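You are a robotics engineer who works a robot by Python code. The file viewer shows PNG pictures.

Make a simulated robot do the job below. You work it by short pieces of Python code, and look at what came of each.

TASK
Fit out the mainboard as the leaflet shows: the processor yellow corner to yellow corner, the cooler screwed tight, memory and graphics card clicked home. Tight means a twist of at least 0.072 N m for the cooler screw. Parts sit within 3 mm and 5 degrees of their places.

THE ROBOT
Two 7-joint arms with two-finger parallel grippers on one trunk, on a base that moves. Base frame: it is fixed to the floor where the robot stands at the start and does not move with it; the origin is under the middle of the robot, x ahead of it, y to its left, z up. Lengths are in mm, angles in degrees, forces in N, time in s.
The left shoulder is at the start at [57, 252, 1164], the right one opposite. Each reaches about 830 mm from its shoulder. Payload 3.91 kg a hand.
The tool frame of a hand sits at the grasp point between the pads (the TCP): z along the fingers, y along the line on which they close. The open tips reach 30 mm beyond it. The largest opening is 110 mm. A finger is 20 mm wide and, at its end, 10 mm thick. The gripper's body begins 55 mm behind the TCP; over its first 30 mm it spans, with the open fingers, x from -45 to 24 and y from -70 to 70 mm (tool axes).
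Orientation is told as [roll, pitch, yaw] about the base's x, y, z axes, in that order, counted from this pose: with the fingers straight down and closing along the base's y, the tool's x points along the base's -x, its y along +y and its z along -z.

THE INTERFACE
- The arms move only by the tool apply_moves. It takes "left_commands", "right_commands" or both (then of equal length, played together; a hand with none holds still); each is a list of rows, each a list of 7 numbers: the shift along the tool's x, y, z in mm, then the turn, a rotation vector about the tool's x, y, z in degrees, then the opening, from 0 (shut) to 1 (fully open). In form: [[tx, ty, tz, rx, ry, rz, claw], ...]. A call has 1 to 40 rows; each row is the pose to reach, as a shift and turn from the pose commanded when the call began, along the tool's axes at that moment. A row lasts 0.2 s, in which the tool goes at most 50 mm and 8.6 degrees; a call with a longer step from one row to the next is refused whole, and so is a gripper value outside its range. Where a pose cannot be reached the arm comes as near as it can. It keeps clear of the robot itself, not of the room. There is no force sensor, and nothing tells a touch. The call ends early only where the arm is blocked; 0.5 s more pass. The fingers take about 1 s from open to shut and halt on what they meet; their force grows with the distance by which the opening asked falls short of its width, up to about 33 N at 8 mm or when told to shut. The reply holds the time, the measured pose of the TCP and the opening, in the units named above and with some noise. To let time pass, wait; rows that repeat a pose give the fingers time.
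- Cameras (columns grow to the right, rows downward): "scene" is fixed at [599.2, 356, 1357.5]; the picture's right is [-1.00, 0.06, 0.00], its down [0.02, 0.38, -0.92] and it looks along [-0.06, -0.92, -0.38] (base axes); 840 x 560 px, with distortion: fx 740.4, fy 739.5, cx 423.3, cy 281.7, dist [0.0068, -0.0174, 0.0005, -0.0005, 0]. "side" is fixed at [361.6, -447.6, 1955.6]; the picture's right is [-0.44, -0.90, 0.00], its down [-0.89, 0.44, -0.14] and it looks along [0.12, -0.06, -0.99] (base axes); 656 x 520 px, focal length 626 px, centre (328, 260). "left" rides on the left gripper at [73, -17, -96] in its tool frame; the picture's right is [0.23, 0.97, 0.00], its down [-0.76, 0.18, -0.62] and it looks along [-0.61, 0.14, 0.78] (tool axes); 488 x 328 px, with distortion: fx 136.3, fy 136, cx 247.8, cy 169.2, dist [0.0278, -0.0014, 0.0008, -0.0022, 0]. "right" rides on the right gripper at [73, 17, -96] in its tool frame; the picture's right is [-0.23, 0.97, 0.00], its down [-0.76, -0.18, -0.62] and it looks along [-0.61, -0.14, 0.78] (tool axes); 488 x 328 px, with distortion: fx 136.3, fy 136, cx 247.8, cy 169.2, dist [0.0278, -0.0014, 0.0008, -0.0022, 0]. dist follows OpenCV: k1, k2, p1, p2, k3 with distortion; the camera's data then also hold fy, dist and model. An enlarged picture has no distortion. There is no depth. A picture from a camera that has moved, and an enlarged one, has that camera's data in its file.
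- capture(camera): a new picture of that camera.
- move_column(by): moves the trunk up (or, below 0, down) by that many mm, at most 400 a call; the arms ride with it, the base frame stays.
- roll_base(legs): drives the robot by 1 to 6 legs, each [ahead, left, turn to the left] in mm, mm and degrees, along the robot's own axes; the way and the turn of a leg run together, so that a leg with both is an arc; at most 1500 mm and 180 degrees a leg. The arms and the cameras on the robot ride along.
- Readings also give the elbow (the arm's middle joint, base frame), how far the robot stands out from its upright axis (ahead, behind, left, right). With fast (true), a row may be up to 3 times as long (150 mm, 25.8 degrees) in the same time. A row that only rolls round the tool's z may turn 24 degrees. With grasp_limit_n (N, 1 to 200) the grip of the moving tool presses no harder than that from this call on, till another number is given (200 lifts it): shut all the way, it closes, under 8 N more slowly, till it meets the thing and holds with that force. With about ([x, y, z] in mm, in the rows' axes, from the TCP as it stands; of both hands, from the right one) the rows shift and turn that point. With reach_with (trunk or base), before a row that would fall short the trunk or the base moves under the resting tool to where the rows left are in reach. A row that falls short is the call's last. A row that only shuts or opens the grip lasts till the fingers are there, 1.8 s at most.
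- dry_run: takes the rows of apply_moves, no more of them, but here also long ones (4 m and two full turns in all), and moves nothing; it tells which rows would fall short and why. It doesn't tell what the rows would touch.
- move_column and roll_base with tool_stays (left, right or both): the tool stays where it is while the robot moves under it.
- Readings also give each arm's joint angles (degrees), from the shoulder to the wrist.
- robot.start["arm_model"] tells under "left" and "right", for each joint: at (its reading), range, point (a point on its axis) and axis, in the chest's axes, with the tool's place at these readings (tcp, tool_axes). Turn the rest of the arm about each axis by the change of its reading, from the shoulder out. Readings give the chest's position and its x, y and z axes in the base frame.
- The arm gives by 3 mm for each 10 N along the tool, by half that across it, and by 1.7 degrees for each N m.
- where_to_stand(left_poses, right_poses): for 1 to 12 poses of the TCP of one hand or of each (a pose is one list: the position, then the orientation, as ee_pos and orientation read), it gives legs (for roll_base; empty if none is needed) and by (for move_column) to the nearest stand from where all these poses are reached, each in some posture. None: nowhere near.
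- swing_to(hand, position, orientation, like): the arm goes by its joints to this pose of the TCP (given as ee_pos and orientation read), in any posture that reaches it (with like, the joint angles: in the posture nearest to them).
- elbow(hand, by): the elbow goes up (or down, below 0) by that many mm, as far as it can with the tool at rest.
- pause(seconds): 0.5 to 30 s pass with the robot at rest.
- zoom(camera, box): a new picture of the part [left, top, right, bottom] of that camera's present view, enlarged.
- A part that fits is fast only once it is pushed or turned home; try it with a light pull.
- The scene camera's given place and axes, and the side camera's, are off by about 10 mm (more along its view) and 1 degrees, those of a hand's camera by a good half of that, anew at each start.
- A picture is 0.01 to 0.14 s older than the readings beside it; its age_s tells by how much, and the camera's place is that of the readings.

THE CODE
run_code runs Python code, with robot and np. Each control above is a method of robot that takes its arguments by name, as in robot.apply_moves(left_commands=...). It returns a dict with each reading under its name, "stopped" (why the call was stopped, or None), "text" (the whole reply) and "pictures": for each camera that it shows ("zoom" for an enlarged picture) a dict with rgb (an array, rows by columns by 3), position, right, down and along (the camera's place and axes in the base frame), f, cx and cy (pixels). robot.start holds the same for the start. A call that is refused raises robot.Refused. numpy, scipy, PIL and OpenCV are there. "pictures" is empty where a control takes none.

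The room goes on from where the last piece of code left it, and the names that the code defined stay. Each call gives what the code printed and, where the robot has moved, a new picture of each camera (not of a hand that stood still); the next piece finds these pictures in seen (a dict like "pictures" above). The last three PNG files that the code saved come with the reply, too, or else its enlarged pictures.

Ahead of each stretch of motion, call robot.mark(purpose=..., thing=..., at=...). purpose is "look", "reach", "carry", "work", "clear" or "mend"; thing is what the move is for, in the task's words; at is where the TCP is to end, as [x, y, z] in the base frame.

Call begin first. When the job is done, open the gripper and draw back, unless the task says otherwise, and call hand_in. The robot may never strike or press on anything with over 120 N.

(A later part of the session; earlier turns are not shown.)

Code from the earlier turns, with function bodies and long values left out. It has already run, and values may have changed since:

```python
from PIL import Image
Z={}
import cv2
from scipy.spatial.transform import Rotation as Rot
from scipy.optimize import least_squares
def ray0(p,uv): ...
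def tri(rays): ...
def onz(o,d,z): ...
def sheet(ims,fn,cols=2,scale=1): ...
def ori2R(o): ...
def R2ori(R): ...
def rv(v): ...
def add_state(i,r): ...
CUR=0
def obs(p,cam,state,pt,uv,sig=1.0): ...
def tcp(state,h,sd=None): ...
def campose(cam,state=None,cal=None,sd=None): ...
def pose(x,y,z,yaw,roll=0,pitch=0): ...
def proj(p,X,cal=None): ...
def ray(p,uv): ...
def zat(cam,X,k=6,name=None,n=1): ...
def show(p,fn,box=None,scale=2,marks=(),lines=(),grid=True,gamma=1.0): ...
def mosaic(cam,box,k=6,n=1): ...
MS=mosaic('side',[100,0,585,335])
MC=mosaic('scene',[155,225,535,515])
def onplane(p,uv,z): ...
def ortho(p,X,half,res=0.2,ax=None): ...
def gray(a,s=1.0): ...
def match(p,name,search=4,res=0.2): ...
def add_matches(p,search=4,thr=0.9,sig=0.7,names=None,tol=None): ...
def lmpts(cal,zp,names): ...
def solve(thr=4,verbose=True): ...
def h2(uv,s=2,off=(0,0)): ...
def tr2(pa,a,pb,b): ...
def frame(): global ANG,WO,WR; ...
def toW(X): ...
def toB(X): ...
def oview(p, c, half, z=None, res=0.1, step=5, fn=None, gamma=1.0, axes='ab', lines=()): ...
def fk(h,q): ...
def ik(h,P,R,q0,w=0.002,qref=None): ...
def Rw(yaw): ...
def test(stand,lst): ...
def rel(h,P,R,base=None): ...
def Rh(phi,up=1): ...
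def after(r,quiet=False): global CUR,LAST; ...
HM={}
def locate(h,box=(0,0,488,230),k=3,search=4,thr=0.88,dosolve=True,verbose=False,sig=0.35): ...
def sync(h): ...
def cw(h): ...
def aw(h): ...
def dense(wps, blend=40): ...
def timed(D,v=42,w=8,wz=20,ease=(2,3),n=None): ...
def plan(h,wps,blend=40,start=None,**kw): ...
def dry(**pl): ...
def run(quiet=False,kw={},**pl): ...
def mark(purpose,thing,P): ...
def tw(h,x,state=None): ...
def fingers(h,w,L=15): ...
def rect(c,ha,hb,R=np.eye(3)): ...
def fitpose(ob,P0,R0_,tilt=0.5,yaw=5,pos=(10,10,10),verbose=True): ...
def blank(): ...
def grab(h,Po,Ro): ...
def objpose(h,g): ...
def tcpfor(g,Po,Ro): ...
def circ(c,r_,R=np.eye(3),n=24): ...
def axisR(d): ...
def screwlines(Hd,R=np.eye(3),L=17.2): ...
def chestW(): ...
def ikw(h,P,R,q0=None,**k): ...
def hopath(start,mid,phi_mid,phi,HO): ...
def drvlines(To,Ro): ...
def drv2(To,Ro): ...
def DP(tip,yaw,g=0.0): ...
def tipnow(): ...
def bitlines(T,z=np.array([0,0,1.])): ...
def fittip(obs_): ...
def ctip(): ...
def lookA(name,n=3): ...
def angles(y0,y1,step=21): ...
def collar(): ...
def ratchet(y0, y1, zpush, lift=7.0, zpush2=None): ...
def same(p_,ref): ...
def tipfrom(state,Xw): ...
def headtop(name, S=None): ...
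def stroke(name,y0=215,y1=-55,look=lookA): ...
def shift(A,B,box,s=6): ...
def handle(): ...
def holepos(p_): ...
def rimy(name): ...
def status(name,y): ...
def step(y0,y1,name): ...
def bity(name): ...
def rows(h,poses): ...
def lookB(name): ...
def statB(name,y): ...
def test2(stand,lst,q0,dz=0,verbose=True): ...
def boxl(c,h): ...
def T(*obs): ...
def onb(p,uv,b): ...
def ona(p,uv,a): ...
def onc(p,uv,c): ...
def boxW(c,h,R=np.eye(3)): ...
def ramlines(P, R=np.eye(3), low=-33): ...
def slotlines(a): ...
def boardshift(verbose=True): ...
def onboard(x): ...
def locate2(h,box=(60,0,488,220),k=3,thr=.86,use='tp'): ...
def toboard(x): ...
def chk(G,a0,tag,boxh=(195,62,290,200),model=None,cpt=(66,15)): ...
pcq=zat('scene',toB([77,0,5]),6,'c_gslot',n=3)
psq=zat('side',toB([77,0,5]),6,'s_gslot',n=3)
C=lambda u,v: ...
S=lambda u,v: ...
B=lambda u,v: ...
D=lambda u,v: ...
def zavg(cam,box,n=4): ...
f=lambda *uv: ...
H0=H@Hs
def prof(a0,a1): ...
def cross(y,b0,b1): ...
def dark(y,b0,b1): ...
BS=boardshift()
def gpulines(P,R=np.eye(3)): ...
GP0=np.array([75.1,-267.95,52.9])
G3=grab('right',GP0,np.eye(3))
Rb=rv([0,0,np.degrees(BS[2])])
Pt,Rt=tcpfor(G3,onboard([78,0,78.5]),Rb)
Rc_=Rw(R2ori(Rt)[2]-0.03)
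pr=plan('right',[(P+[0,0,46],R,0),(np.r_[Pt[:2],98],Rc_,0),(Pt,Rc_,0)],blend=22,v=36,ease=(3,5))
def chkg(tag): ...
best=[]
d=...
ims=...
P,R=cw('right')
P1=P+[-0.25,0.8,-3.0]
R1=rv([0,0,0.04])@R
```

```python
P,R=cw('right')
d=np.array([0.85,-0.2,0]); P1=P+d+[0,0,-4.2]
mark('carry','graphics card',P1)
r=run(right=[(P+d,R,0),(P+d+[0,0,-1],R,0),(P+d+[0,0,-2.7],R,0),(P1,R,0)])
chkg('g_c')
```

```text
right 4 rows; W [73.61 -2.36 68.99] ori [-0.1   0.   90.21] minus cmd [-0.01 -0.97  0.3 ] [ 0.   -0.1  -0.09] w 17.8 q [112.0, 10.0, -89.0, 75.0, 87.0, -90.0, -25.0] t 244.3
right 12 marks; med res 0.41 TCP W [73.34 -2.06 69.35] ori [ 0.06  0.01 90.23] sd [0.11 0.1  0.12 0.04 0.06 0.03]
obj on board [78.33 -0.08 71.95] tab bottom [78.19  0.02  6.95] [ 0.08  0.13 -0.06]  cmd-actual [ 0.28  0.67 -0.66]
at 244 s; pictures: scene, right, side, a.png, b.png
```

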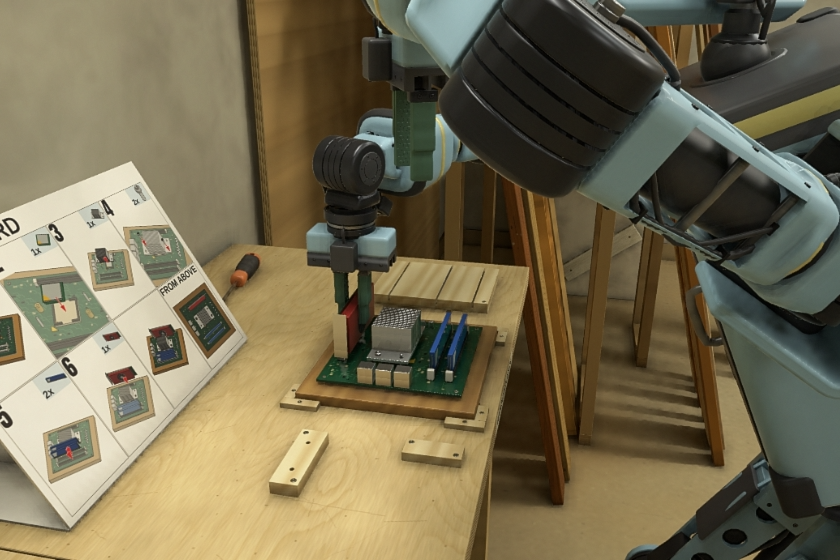

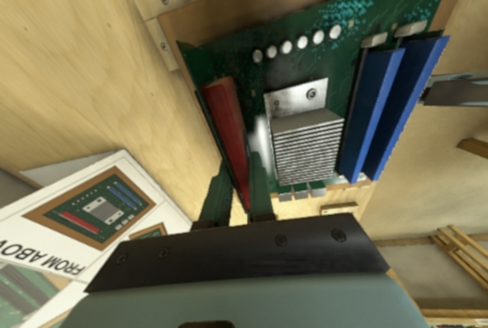

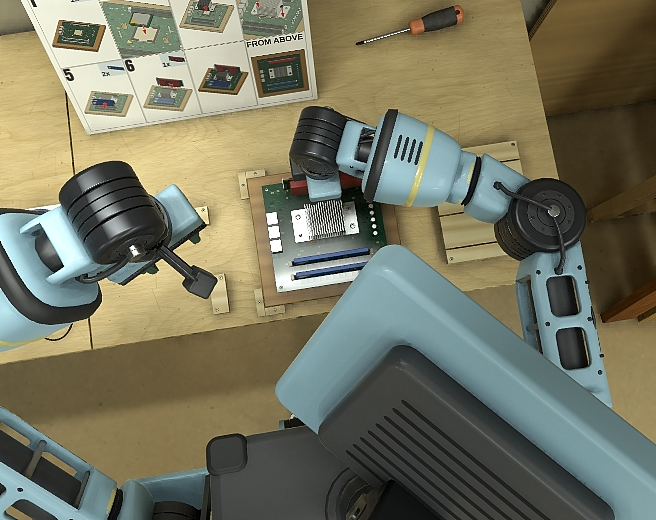

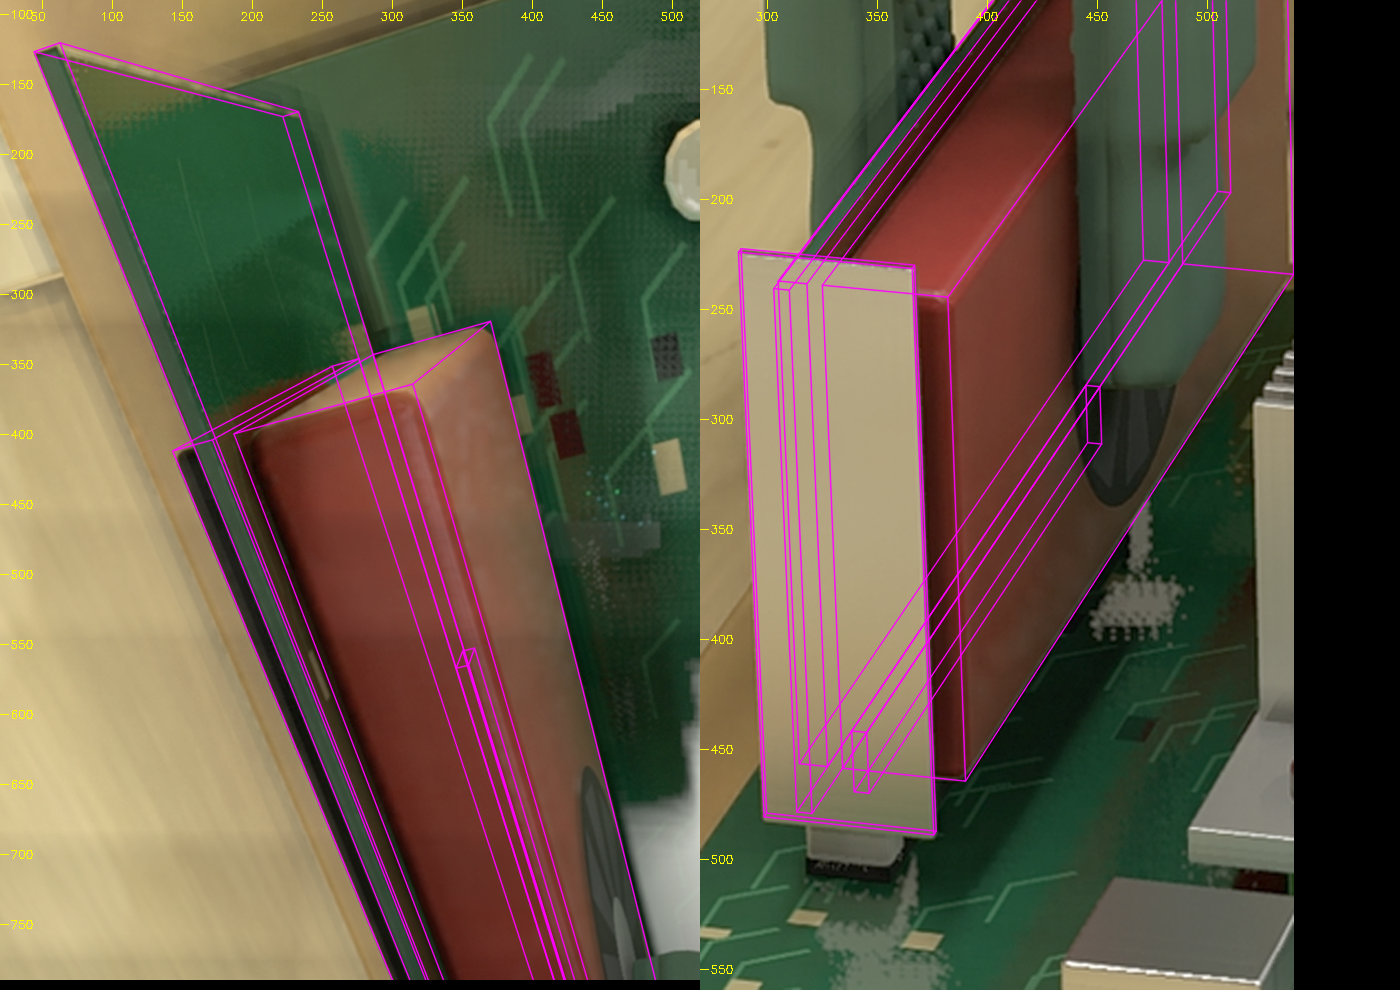

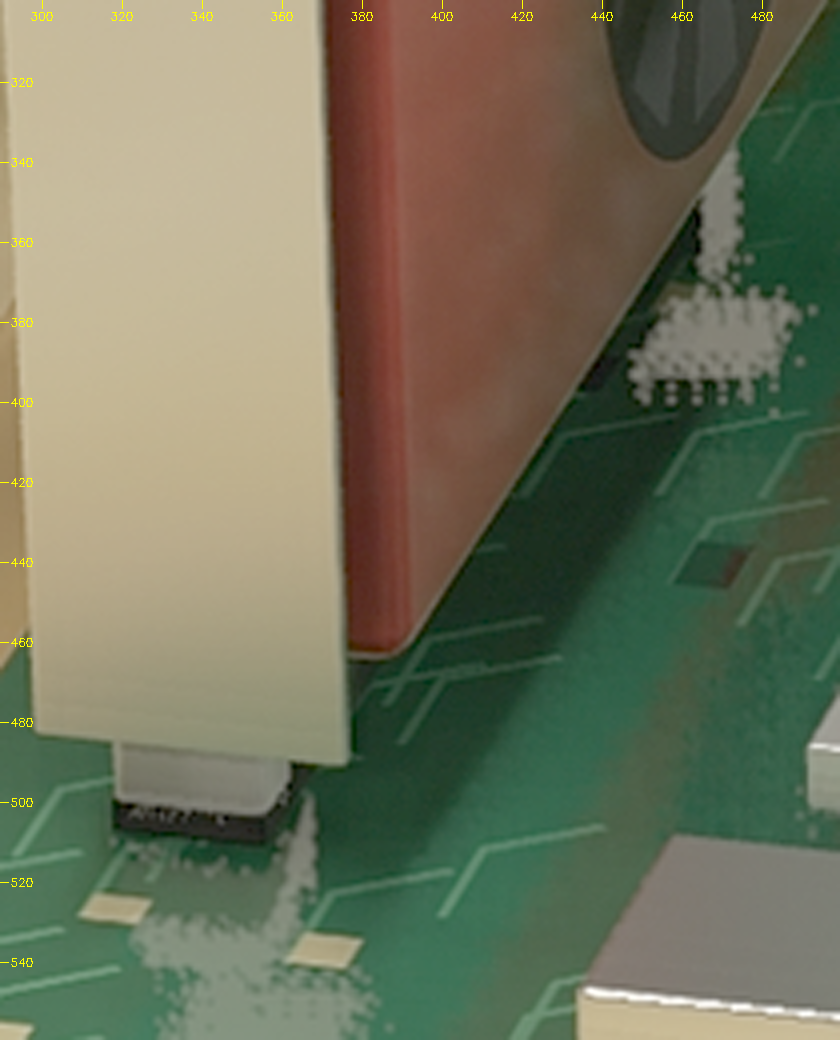

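```python
P,R=cw('right')
d=np.array([-0.15,0,0]); P1=P+d+[0,0,-9]
mark('work','graphics card',P+[0,0,-4.3])
r=run(right=[(P+d+[0,0,z],R,0) for z in(-1,-3,-5.5,-7.5,-9)])
chkg('g_d')
```

```text
right 5 rows; W [73.79 -0.62 66.69] ori [-0.2   0.   90.21] minus cmd [0.33 0.77 7.  ] [ 0.   -0.2  -0.09] w 17.8 q [112.0, 10.0, -89.0, 75.0, 87.0, -90.0, -25.0] t 245.5
right 11 marks; med res 0.37 TCP W [73.11 -1.95 67.6 ] ori [ 0.03  0.02 90.25] sd [0.13 0.1  0.17 0.06 0.09 0.03]
obj on board [78.1   0.04 70.2 ] tab bottom [77.99  0.12  5.2 ] [ 0.06  0.1  -0.04]  cmd-actual [ 0.35  0.55 -7.9 ]
at 246 s; pictures: scene, side, a.png, b.png
```

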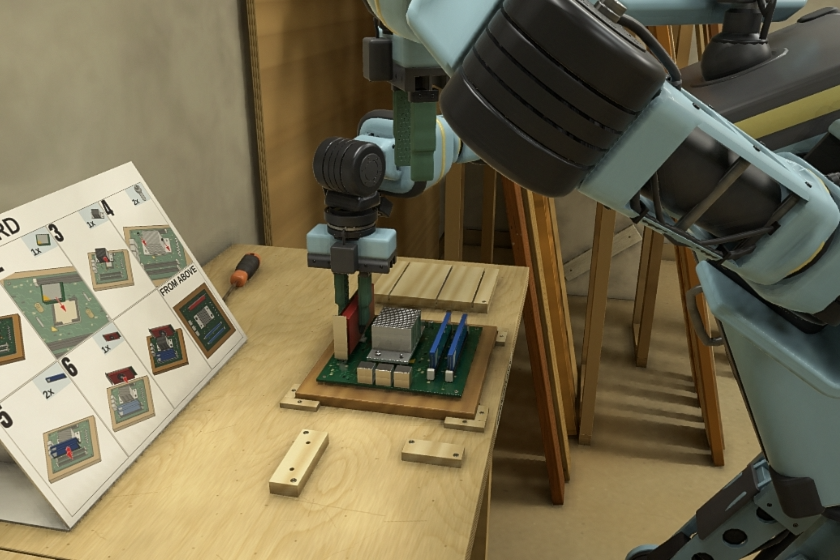

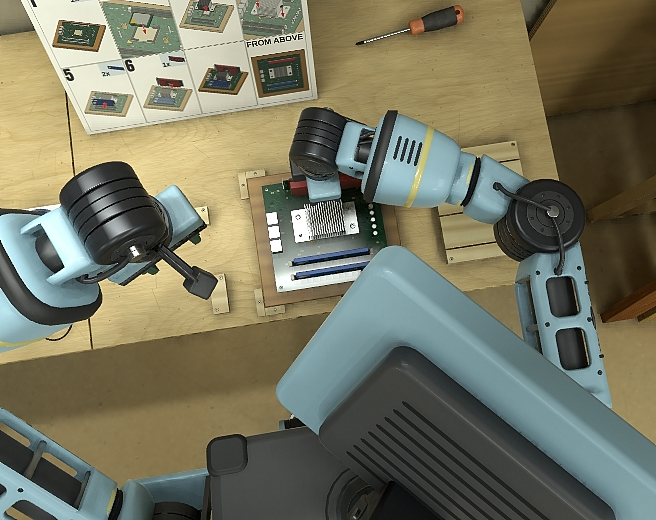

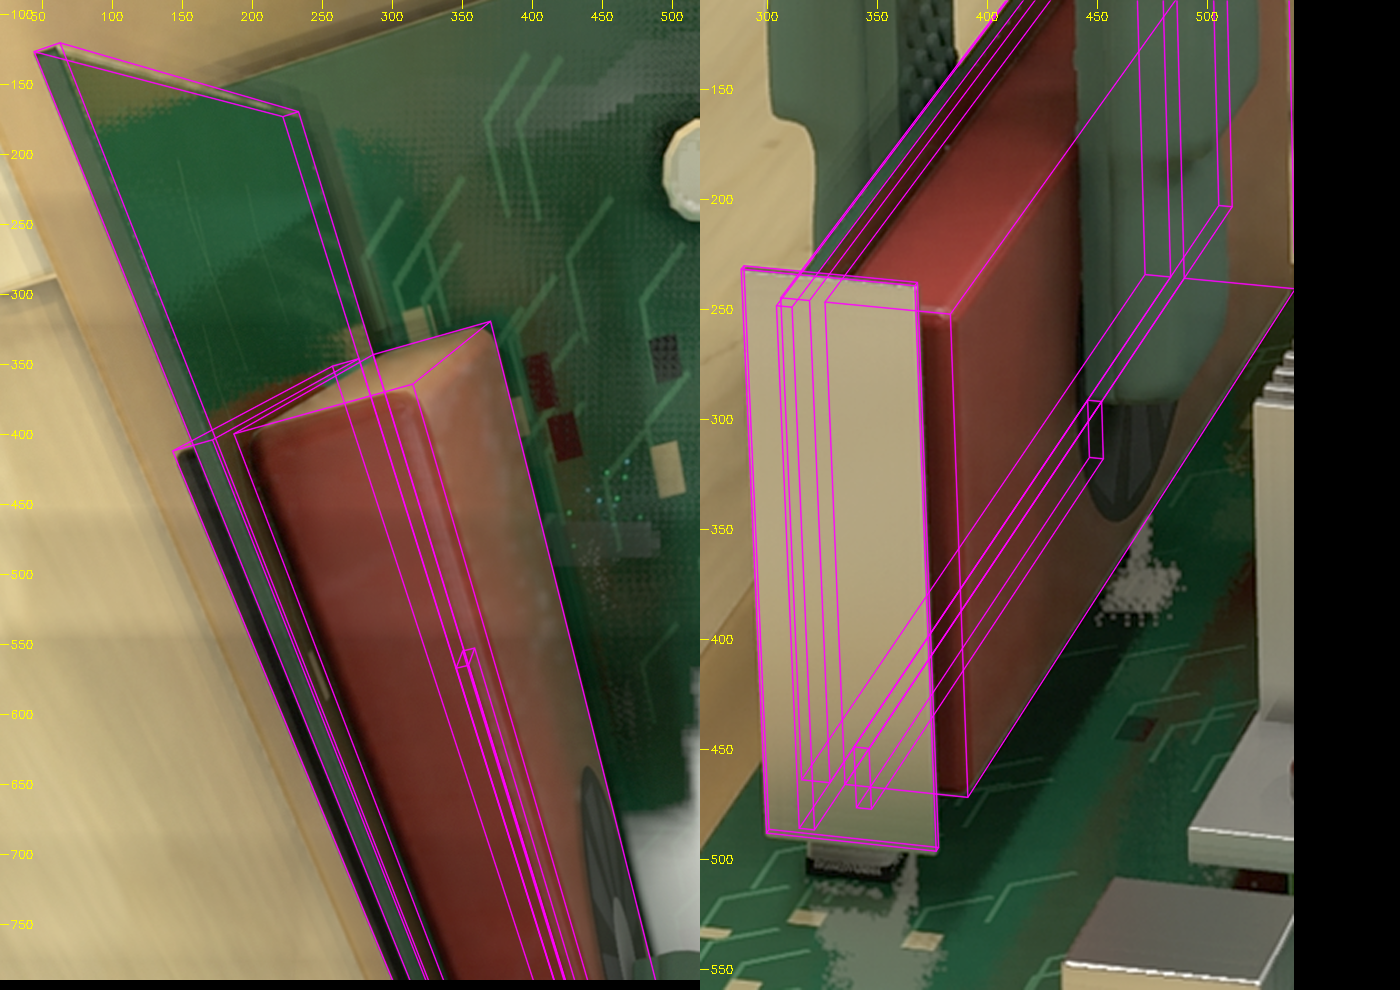

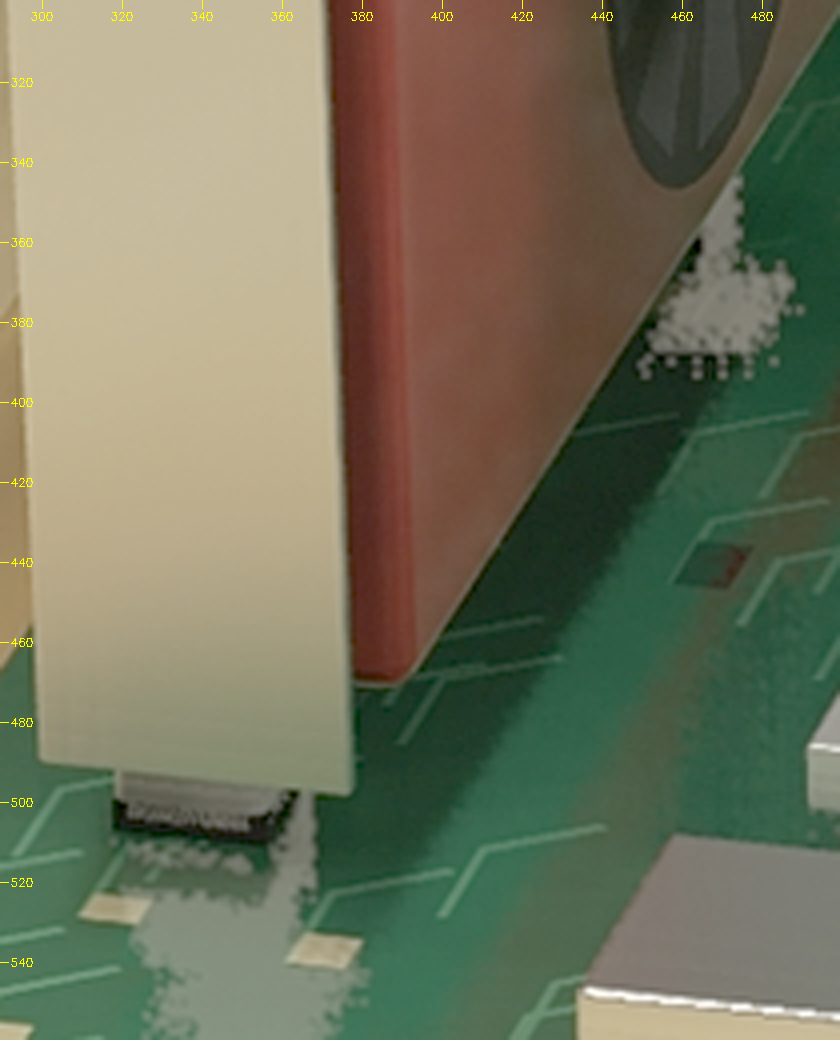

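```python
im3=zavg('side',(170,40,279.3,126.7),6)
show(dict(rgb=(255*(im3/255)**.7).astype(np.uint8)),'a.png',box=(160,125,490,345),scale=5)
```

```text
at 246 s; pictures: a.png
```

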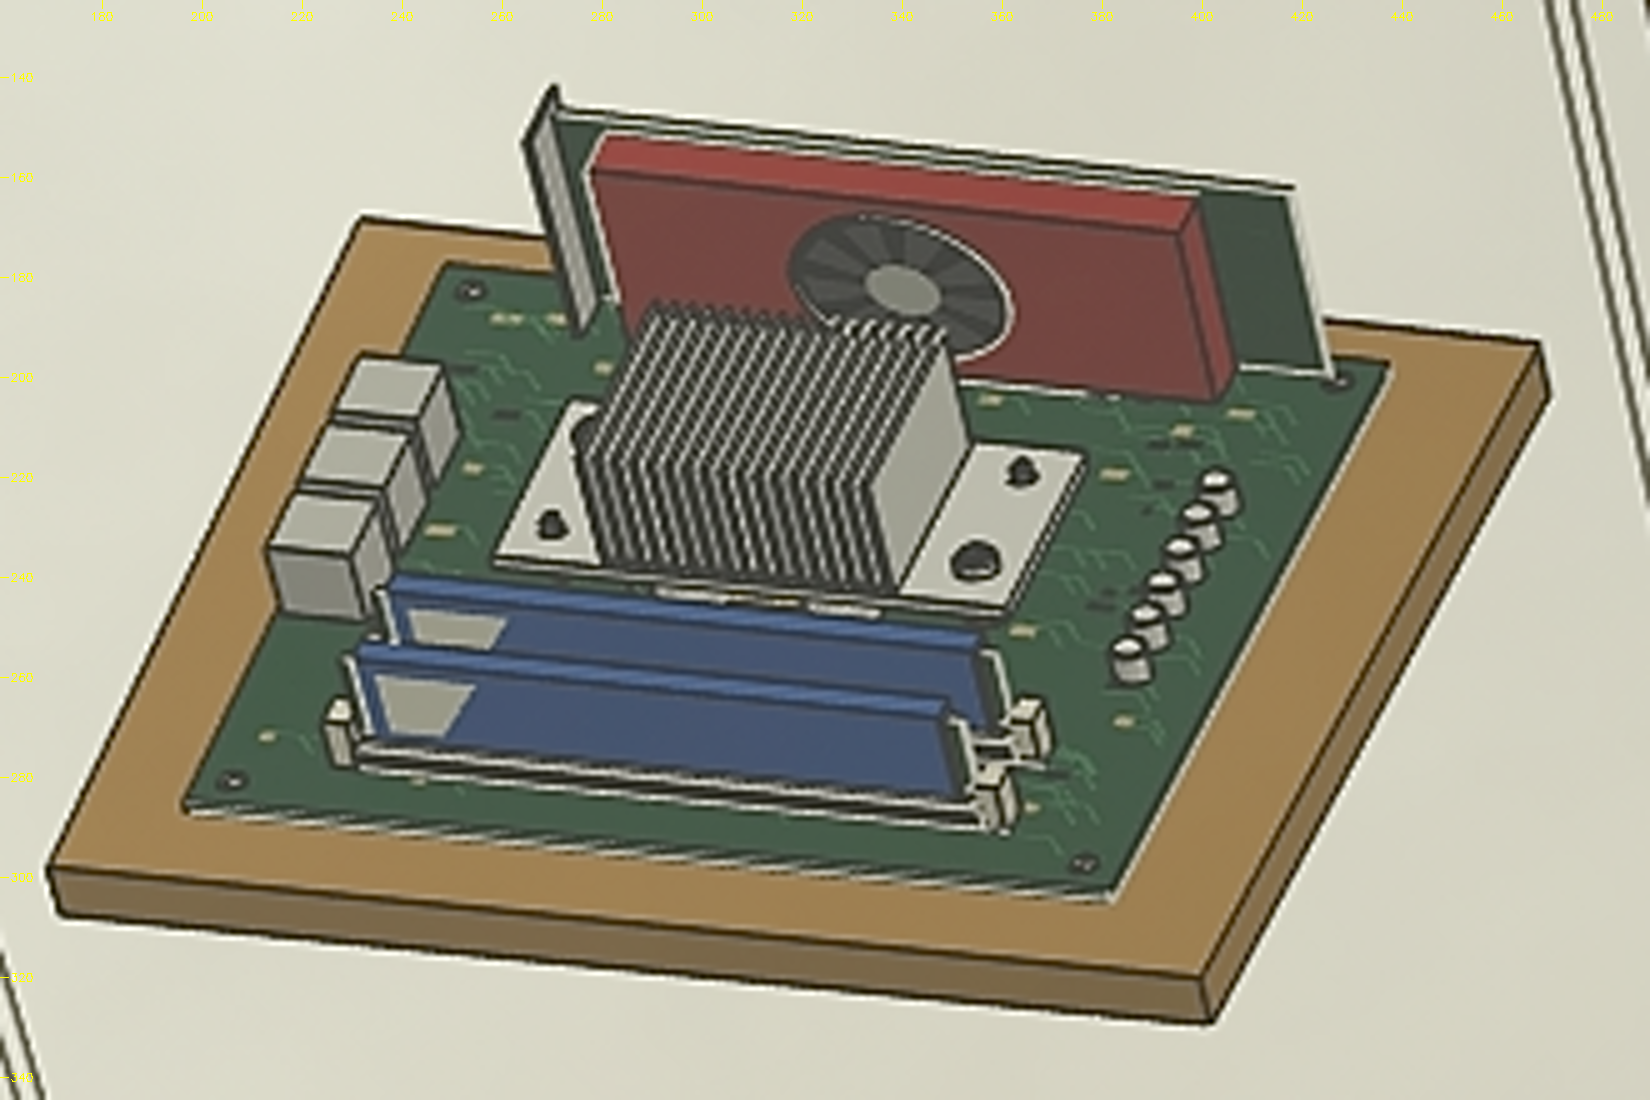

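```python
pts=[((87,92,.8),None,(471,290)),((-87,-92,.8),None,(1084,862)),((-87,92,.8),None,(232,779)),((87,-92,.8),None,(1338,382)),
((95,100,0),None,(446,263)),((95,-100,0),None,(1391,362)),((-95,100,0),None,(183,803)),
((77.2,-95,0),0,(1292,189)),((77.2,-95,-58),0,(1332,376)),((64.2,-75,-4),0,(1179,233)),((64.2,-75,-58),0,(1216,398)),((64.2,50,-4),0,(588,171)),((64.2,60.8,4),0,(524,143)),((64.2,60.8,-58.5),0,(578,335)),((82,60.8,4),0,(555,86)),((64.2,-12.5,-31),0,(902,289)),
((-77.5,63,0),1,(358,658)),((-77.5,-63,0),1,(941,717)),((-53.5,63,0),1,(389,591)),((-53.5,-63,0),1,(973,649)),((-77.5,-63,-26),1,(957,797)),
((-15.5,55,0),2,(495,557)),((-15.5,-55,0),2,(1003,607)),((39.5,-55,0),2,(1086,455)),((-15.5,-31,50.4),None,(873,484)),((39.5,-31,50.4),None,(945,332))]
def ff(x):
    M=x[:8].reshape(2,4); o=[]
    for X,k,uv in pts:
        X=np.array(X,float)+[0,0,0 if k is None else x[11+k]]
        w=1+x[8:11]@X*1e-3; o.append(M@np.r_[X,1]/w-uv)
    return np.concatenate(o)
x0=np.r_[1.4,-4.7,-.7,800,-2.8,-.45,-3,580,0,0,0,68,35,12]
s=least_squares(ff,x0,loss='soft_l1',f_scale=2)
print('gpu top, ram top, cooler plate',s.x[11:],'sd',np.sqrt(np.diag(np.linalg.inv(s.jac.T@s.jac)))[11:]*np.std(s.fun)); print(s.fun.round(0)); blank()
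```

```text
gpu top, ram top, cooler plate [70.13 36.16 14.31] sd [0.66 0.63 0.56]
[-1. -0.  0.  1.  1.  0.  1. -3. -2.  2. -2.  1.  3. -3. -2.  3. -1. -3.  0. -1.  2.  3.  0. -1.  7. -3.  0.  1.  1.  2.  2. -3. -4.  0. -2. -0. -2.  1.  0.
  2.  1. -2. -2. -0.  3.  1.  0. -1. -5.  2.  2. -2.]
at 246 s; pictures: z.png
```

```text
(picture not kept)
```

```python
P,R=cw('right')
r=run(right=[(P+[0,0,z],R,0) for z in(-2.5,-5,-5.5,-5.5)])
chkg('g_e')
```

```text
right 4 rows; W [73.79 -0.62 66.69] ori [-0.2   0.   90.21] minus cmd [ 0.33  0.77 12.5 ] [ 0.   -0.2  -0.09] w 17.8 q [112.0, 9.0, -89.0, 74.0, 87.0, -90.0, -25.0] t 246.4
right 12 marks; med res 0.47 TCP W [73.11 -1.95 67.68] ori [ 0.03  0.05 90.24] sd [0.13 0.1  0.18 0.06 0.08 0.03]
obj on board [78.11  0.04 70.28] tab bottom [77.99  0.08  5.28] [ 0.04  0.1  -0.05]  cmd-actual [  0.35   0.55 -13.49]
at 246 s; pictures: scene, side, a.png, b.png
```

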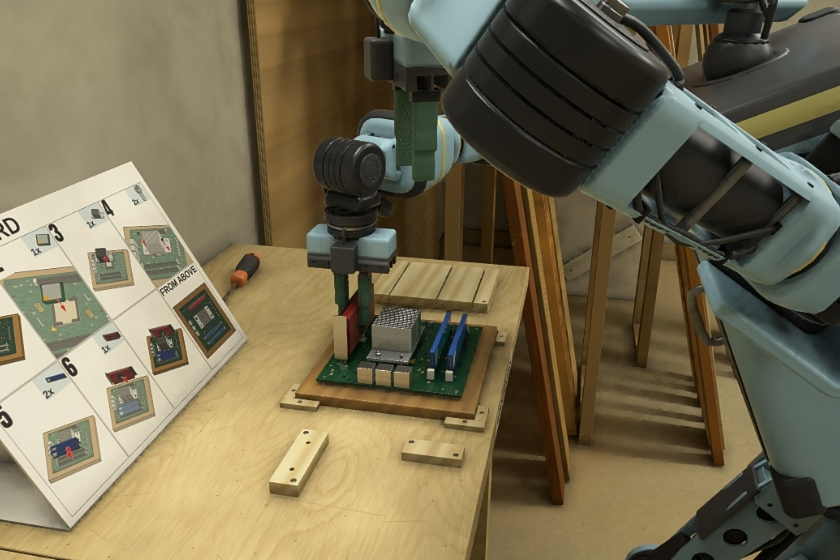

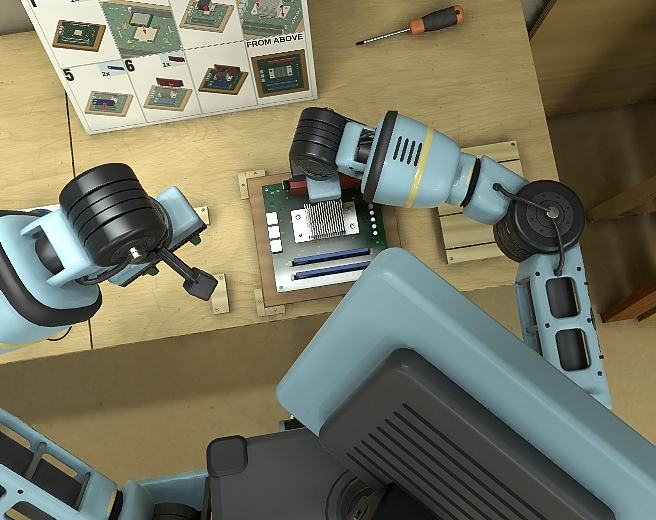

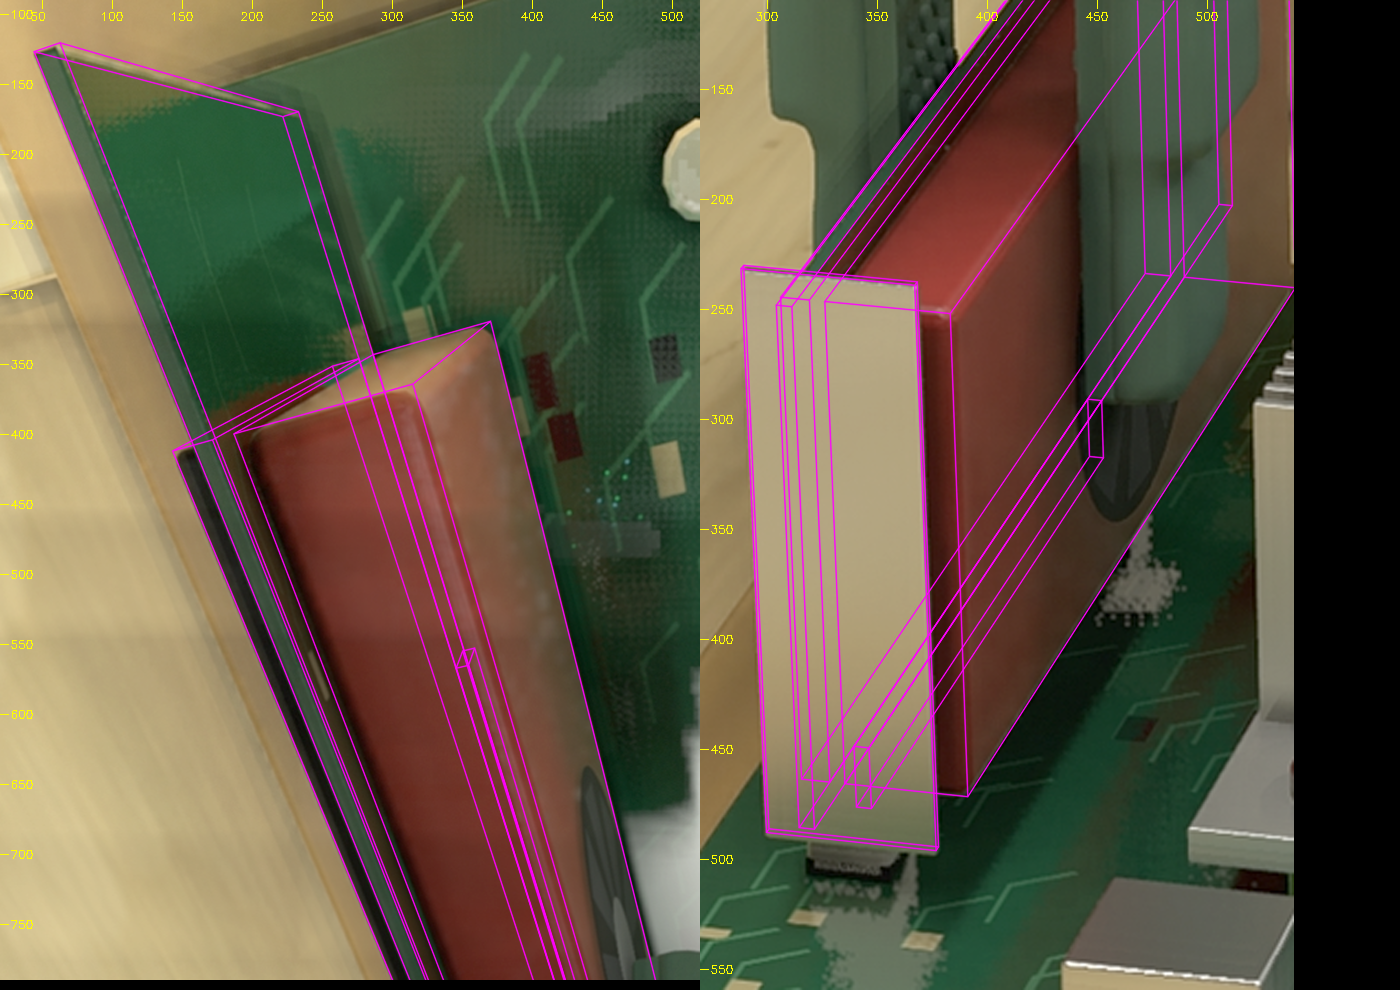

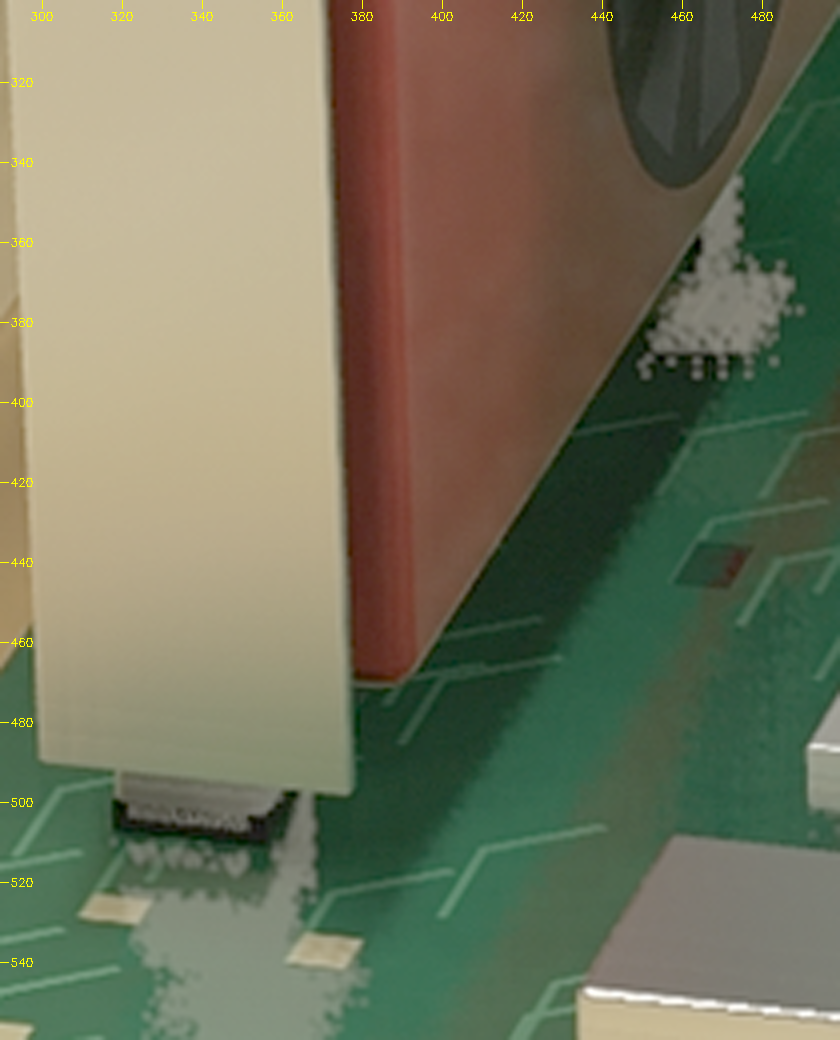

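```python
P,R=cw('right')
mark('work','graphics card',[P[0],P[1],67.6])
r=run(right=[(np.array([P[0],P[1],c]),R,0) for c in(61,68,71.2,71.2)])
bs=boardshift()
chkg('g_f')
```

```text
right 4 rows; W [73.48 -0.3  66.99] ori [-0.2   0.   90.31] minus cmd [ 0.02  1.09 -4.21] [ 0.   -0.2   0.01] w 17.8 q [112.0, 10.0, -88.0, 75.0, 87.0, -90.0, -24.0] t 247.5
25 marks; shift [-0.28 -0.49] turn 0.1306013336145484 rms 0.058878820550660835
right 11 marks; med res 0.68 TCP W [72.9  -1.92 67.62] ori [-0.03 -0.06 90.37] sd [0.12 0.11 0.17 0.06 0.08 0.03]
obj on board [77.89  0.08 70.22] tab bottom [77.85  0.24  5.22] [0.15 0.03 0.08]  cmd-actual [0.56 0.52 3.58]
at 248 s; pictures: scene, side, a.png, b.png
```

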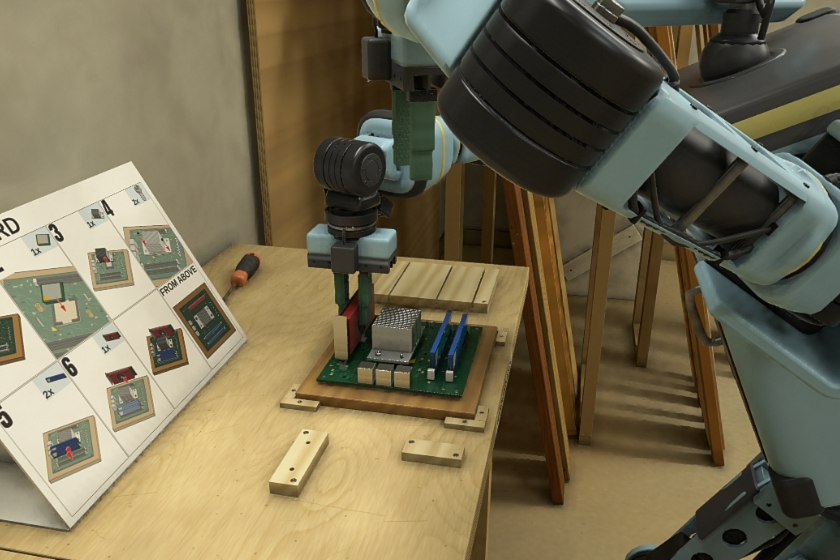

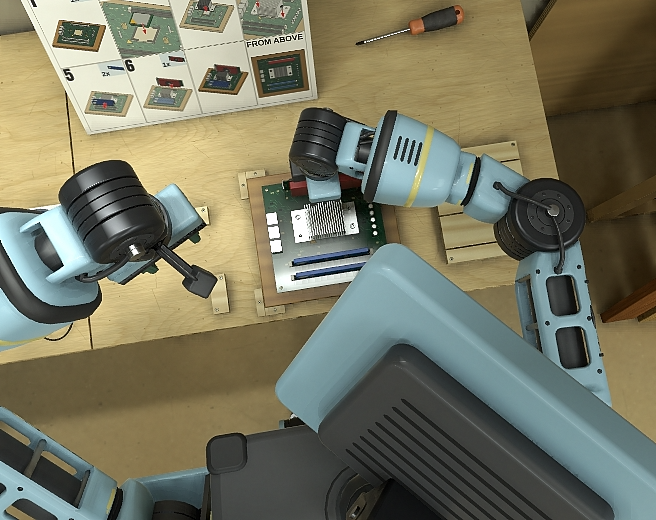

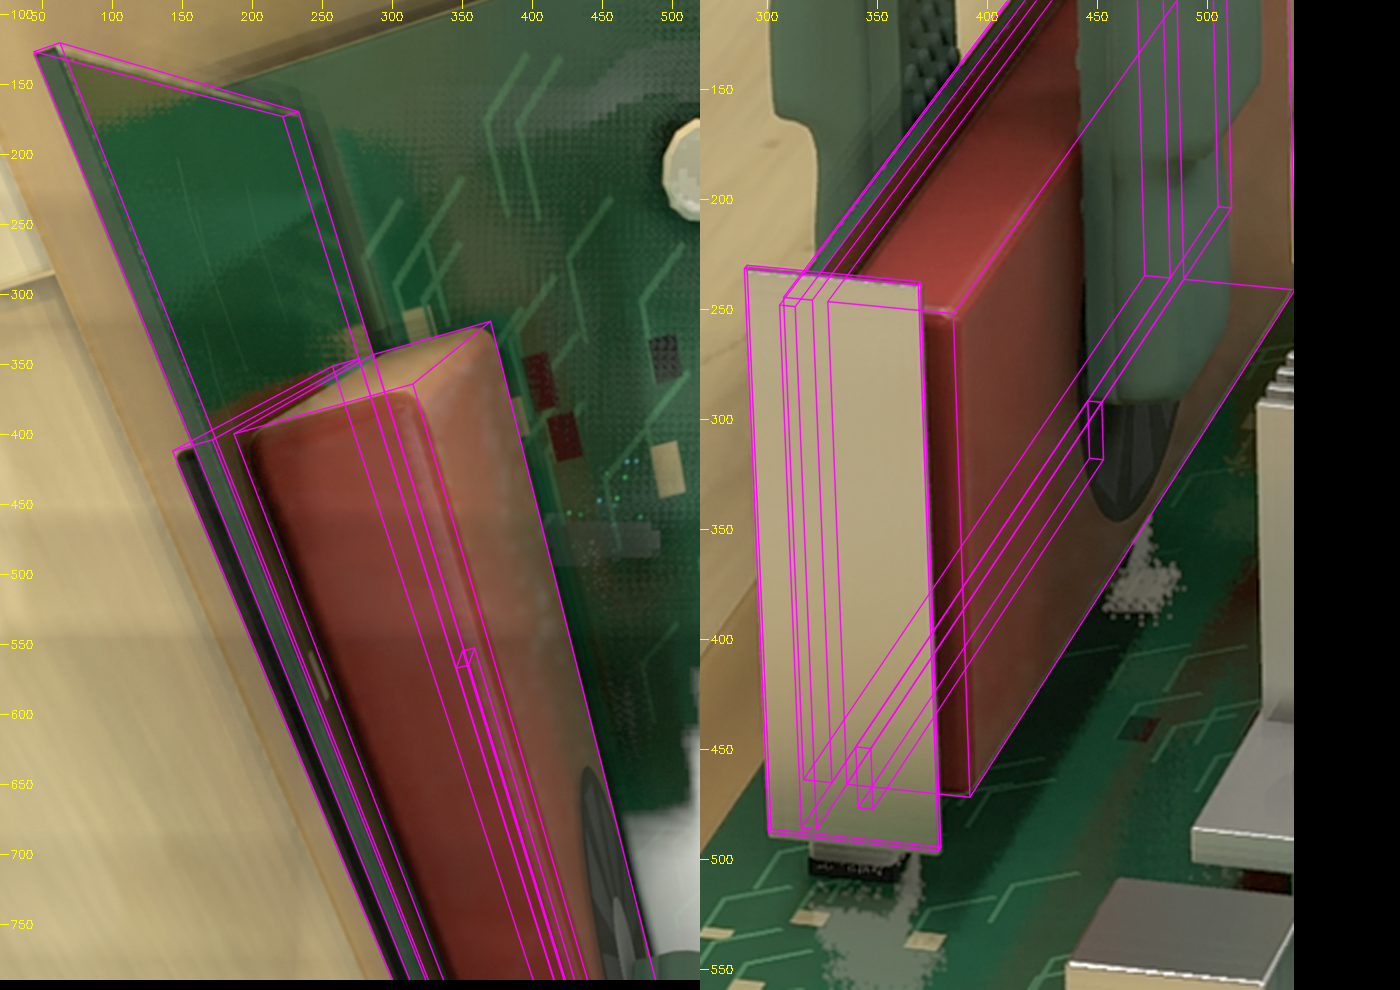

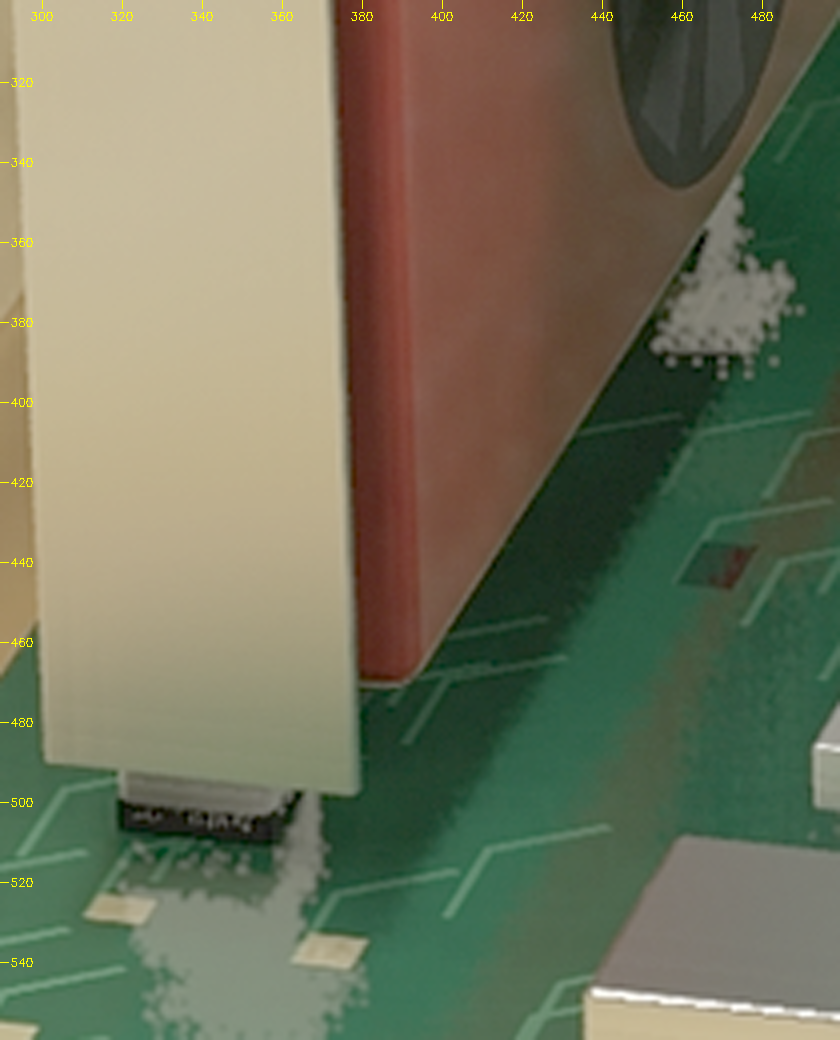

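```python
def zp(cam,box,n=8):
    qs=[robot.zoom(camera=cam,box=[float(v) for v in box])['pictures']['zoom'] for i in range(n)]
    p=dict(qs[0]); p['rgb']=np.mean([q_['rgb'].astype(float) for q_ in qs],0); p['cam']=cam;p['state']=CUR; return p
LT=zp('side',(228,30,337.3,116.7)); LO=zp('side',(170,40,279.3,126.7))
# gold pads on the real board
ov=oview(MS,(0,0,0),(100,95),res=.2,step=0).astype(float)
def gold(im_,lo):
    g=im_[...,0]-im_[...,2]; bg=cv2.medianBlur(np.clip(g+100,0,255).astype(np.uint8),lo).astype(float)-100
    l=im_[...,0]; bl=cv2.medianBlur(np.clip(l,0,255).astype(np.uint8),lo).astype(float)
    return g-bg,l-bl
g,l=gold(ov,61); m=((g>22)&(l>15)).astype(np.uint8); n,lab,st,cen=cv2.connectedComponentsWithStats(m)
pads=[(95-cen[i][1]*.2,100-cen[i][0]*.2) for i in range(1,n) if 100<st[i][4]<700 and st[i][4]>.8*st[i][2]*st[i][3]]
pads=np.array(pads); print(len(pads))
M_=s.x[:8].reshape(2,4); k_=s.x[8:11]
def pre_o(X): X=np.array(X,float); return h2(M_@np.r_[X,1]/(1+k_@X*1e-3),5,(160,125))
def pre_t(X): return cv2.perspectiveTransform(np.array([[X[:2]]],np.float32),np.linalg.inv(H0))[0,0].astype(float)
def cent(im_,uv,r=(6,4),ch=0):
    u,v=int(round(uv[0])),int(round(uv[1])); w=im_[v-r[1]:v+r[1]+1,u-r[0]:u+r[0]+1,ch]
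    b=np.median(np.r_[w[0],w[-1],w[:,0],w[:,-1]]); e=np.r_[w[0],w[-1],w[:,0],w[:,-1]].max()-b; pk=w.max()-b
    ww=np.clip(w-b-.35*pk,0,None); yy,xx=np.mgrid[-r[1]:r[1]+1,-r[0]:r[0]+1]
    return np.array([u+(ww*xx).sum()/ww.sum(),v+(ww*yy).sum()/ww.sum()]),pk,e
OT=[];OO=[]
for X in pads:
    X3=np.r_[X,0]
    for p_,pre,O,r_ in((LT,pre_t,OT,(7,6)),(LO,pre_o,OO,(6,4))):
        uv0=pre(X3); c_,pk,e=cent(p_['rgb'],uv0,r_)
        if pk>35 and e<.45*pk and np.linalg.norm(c_-uv0)<1.6: O.append((X3,c_))
print(len(OT),len(OO))
v=show(dict(rgb=LO['rgb'].astype(np.uint8)),None,box=(160,125,490,345),scale=4,marks=[c_ for _,c_ in OO])
Image.fromarray(v).save('a.png')
```

```text
20
7 4
at 248 s; pictures: a.png
```

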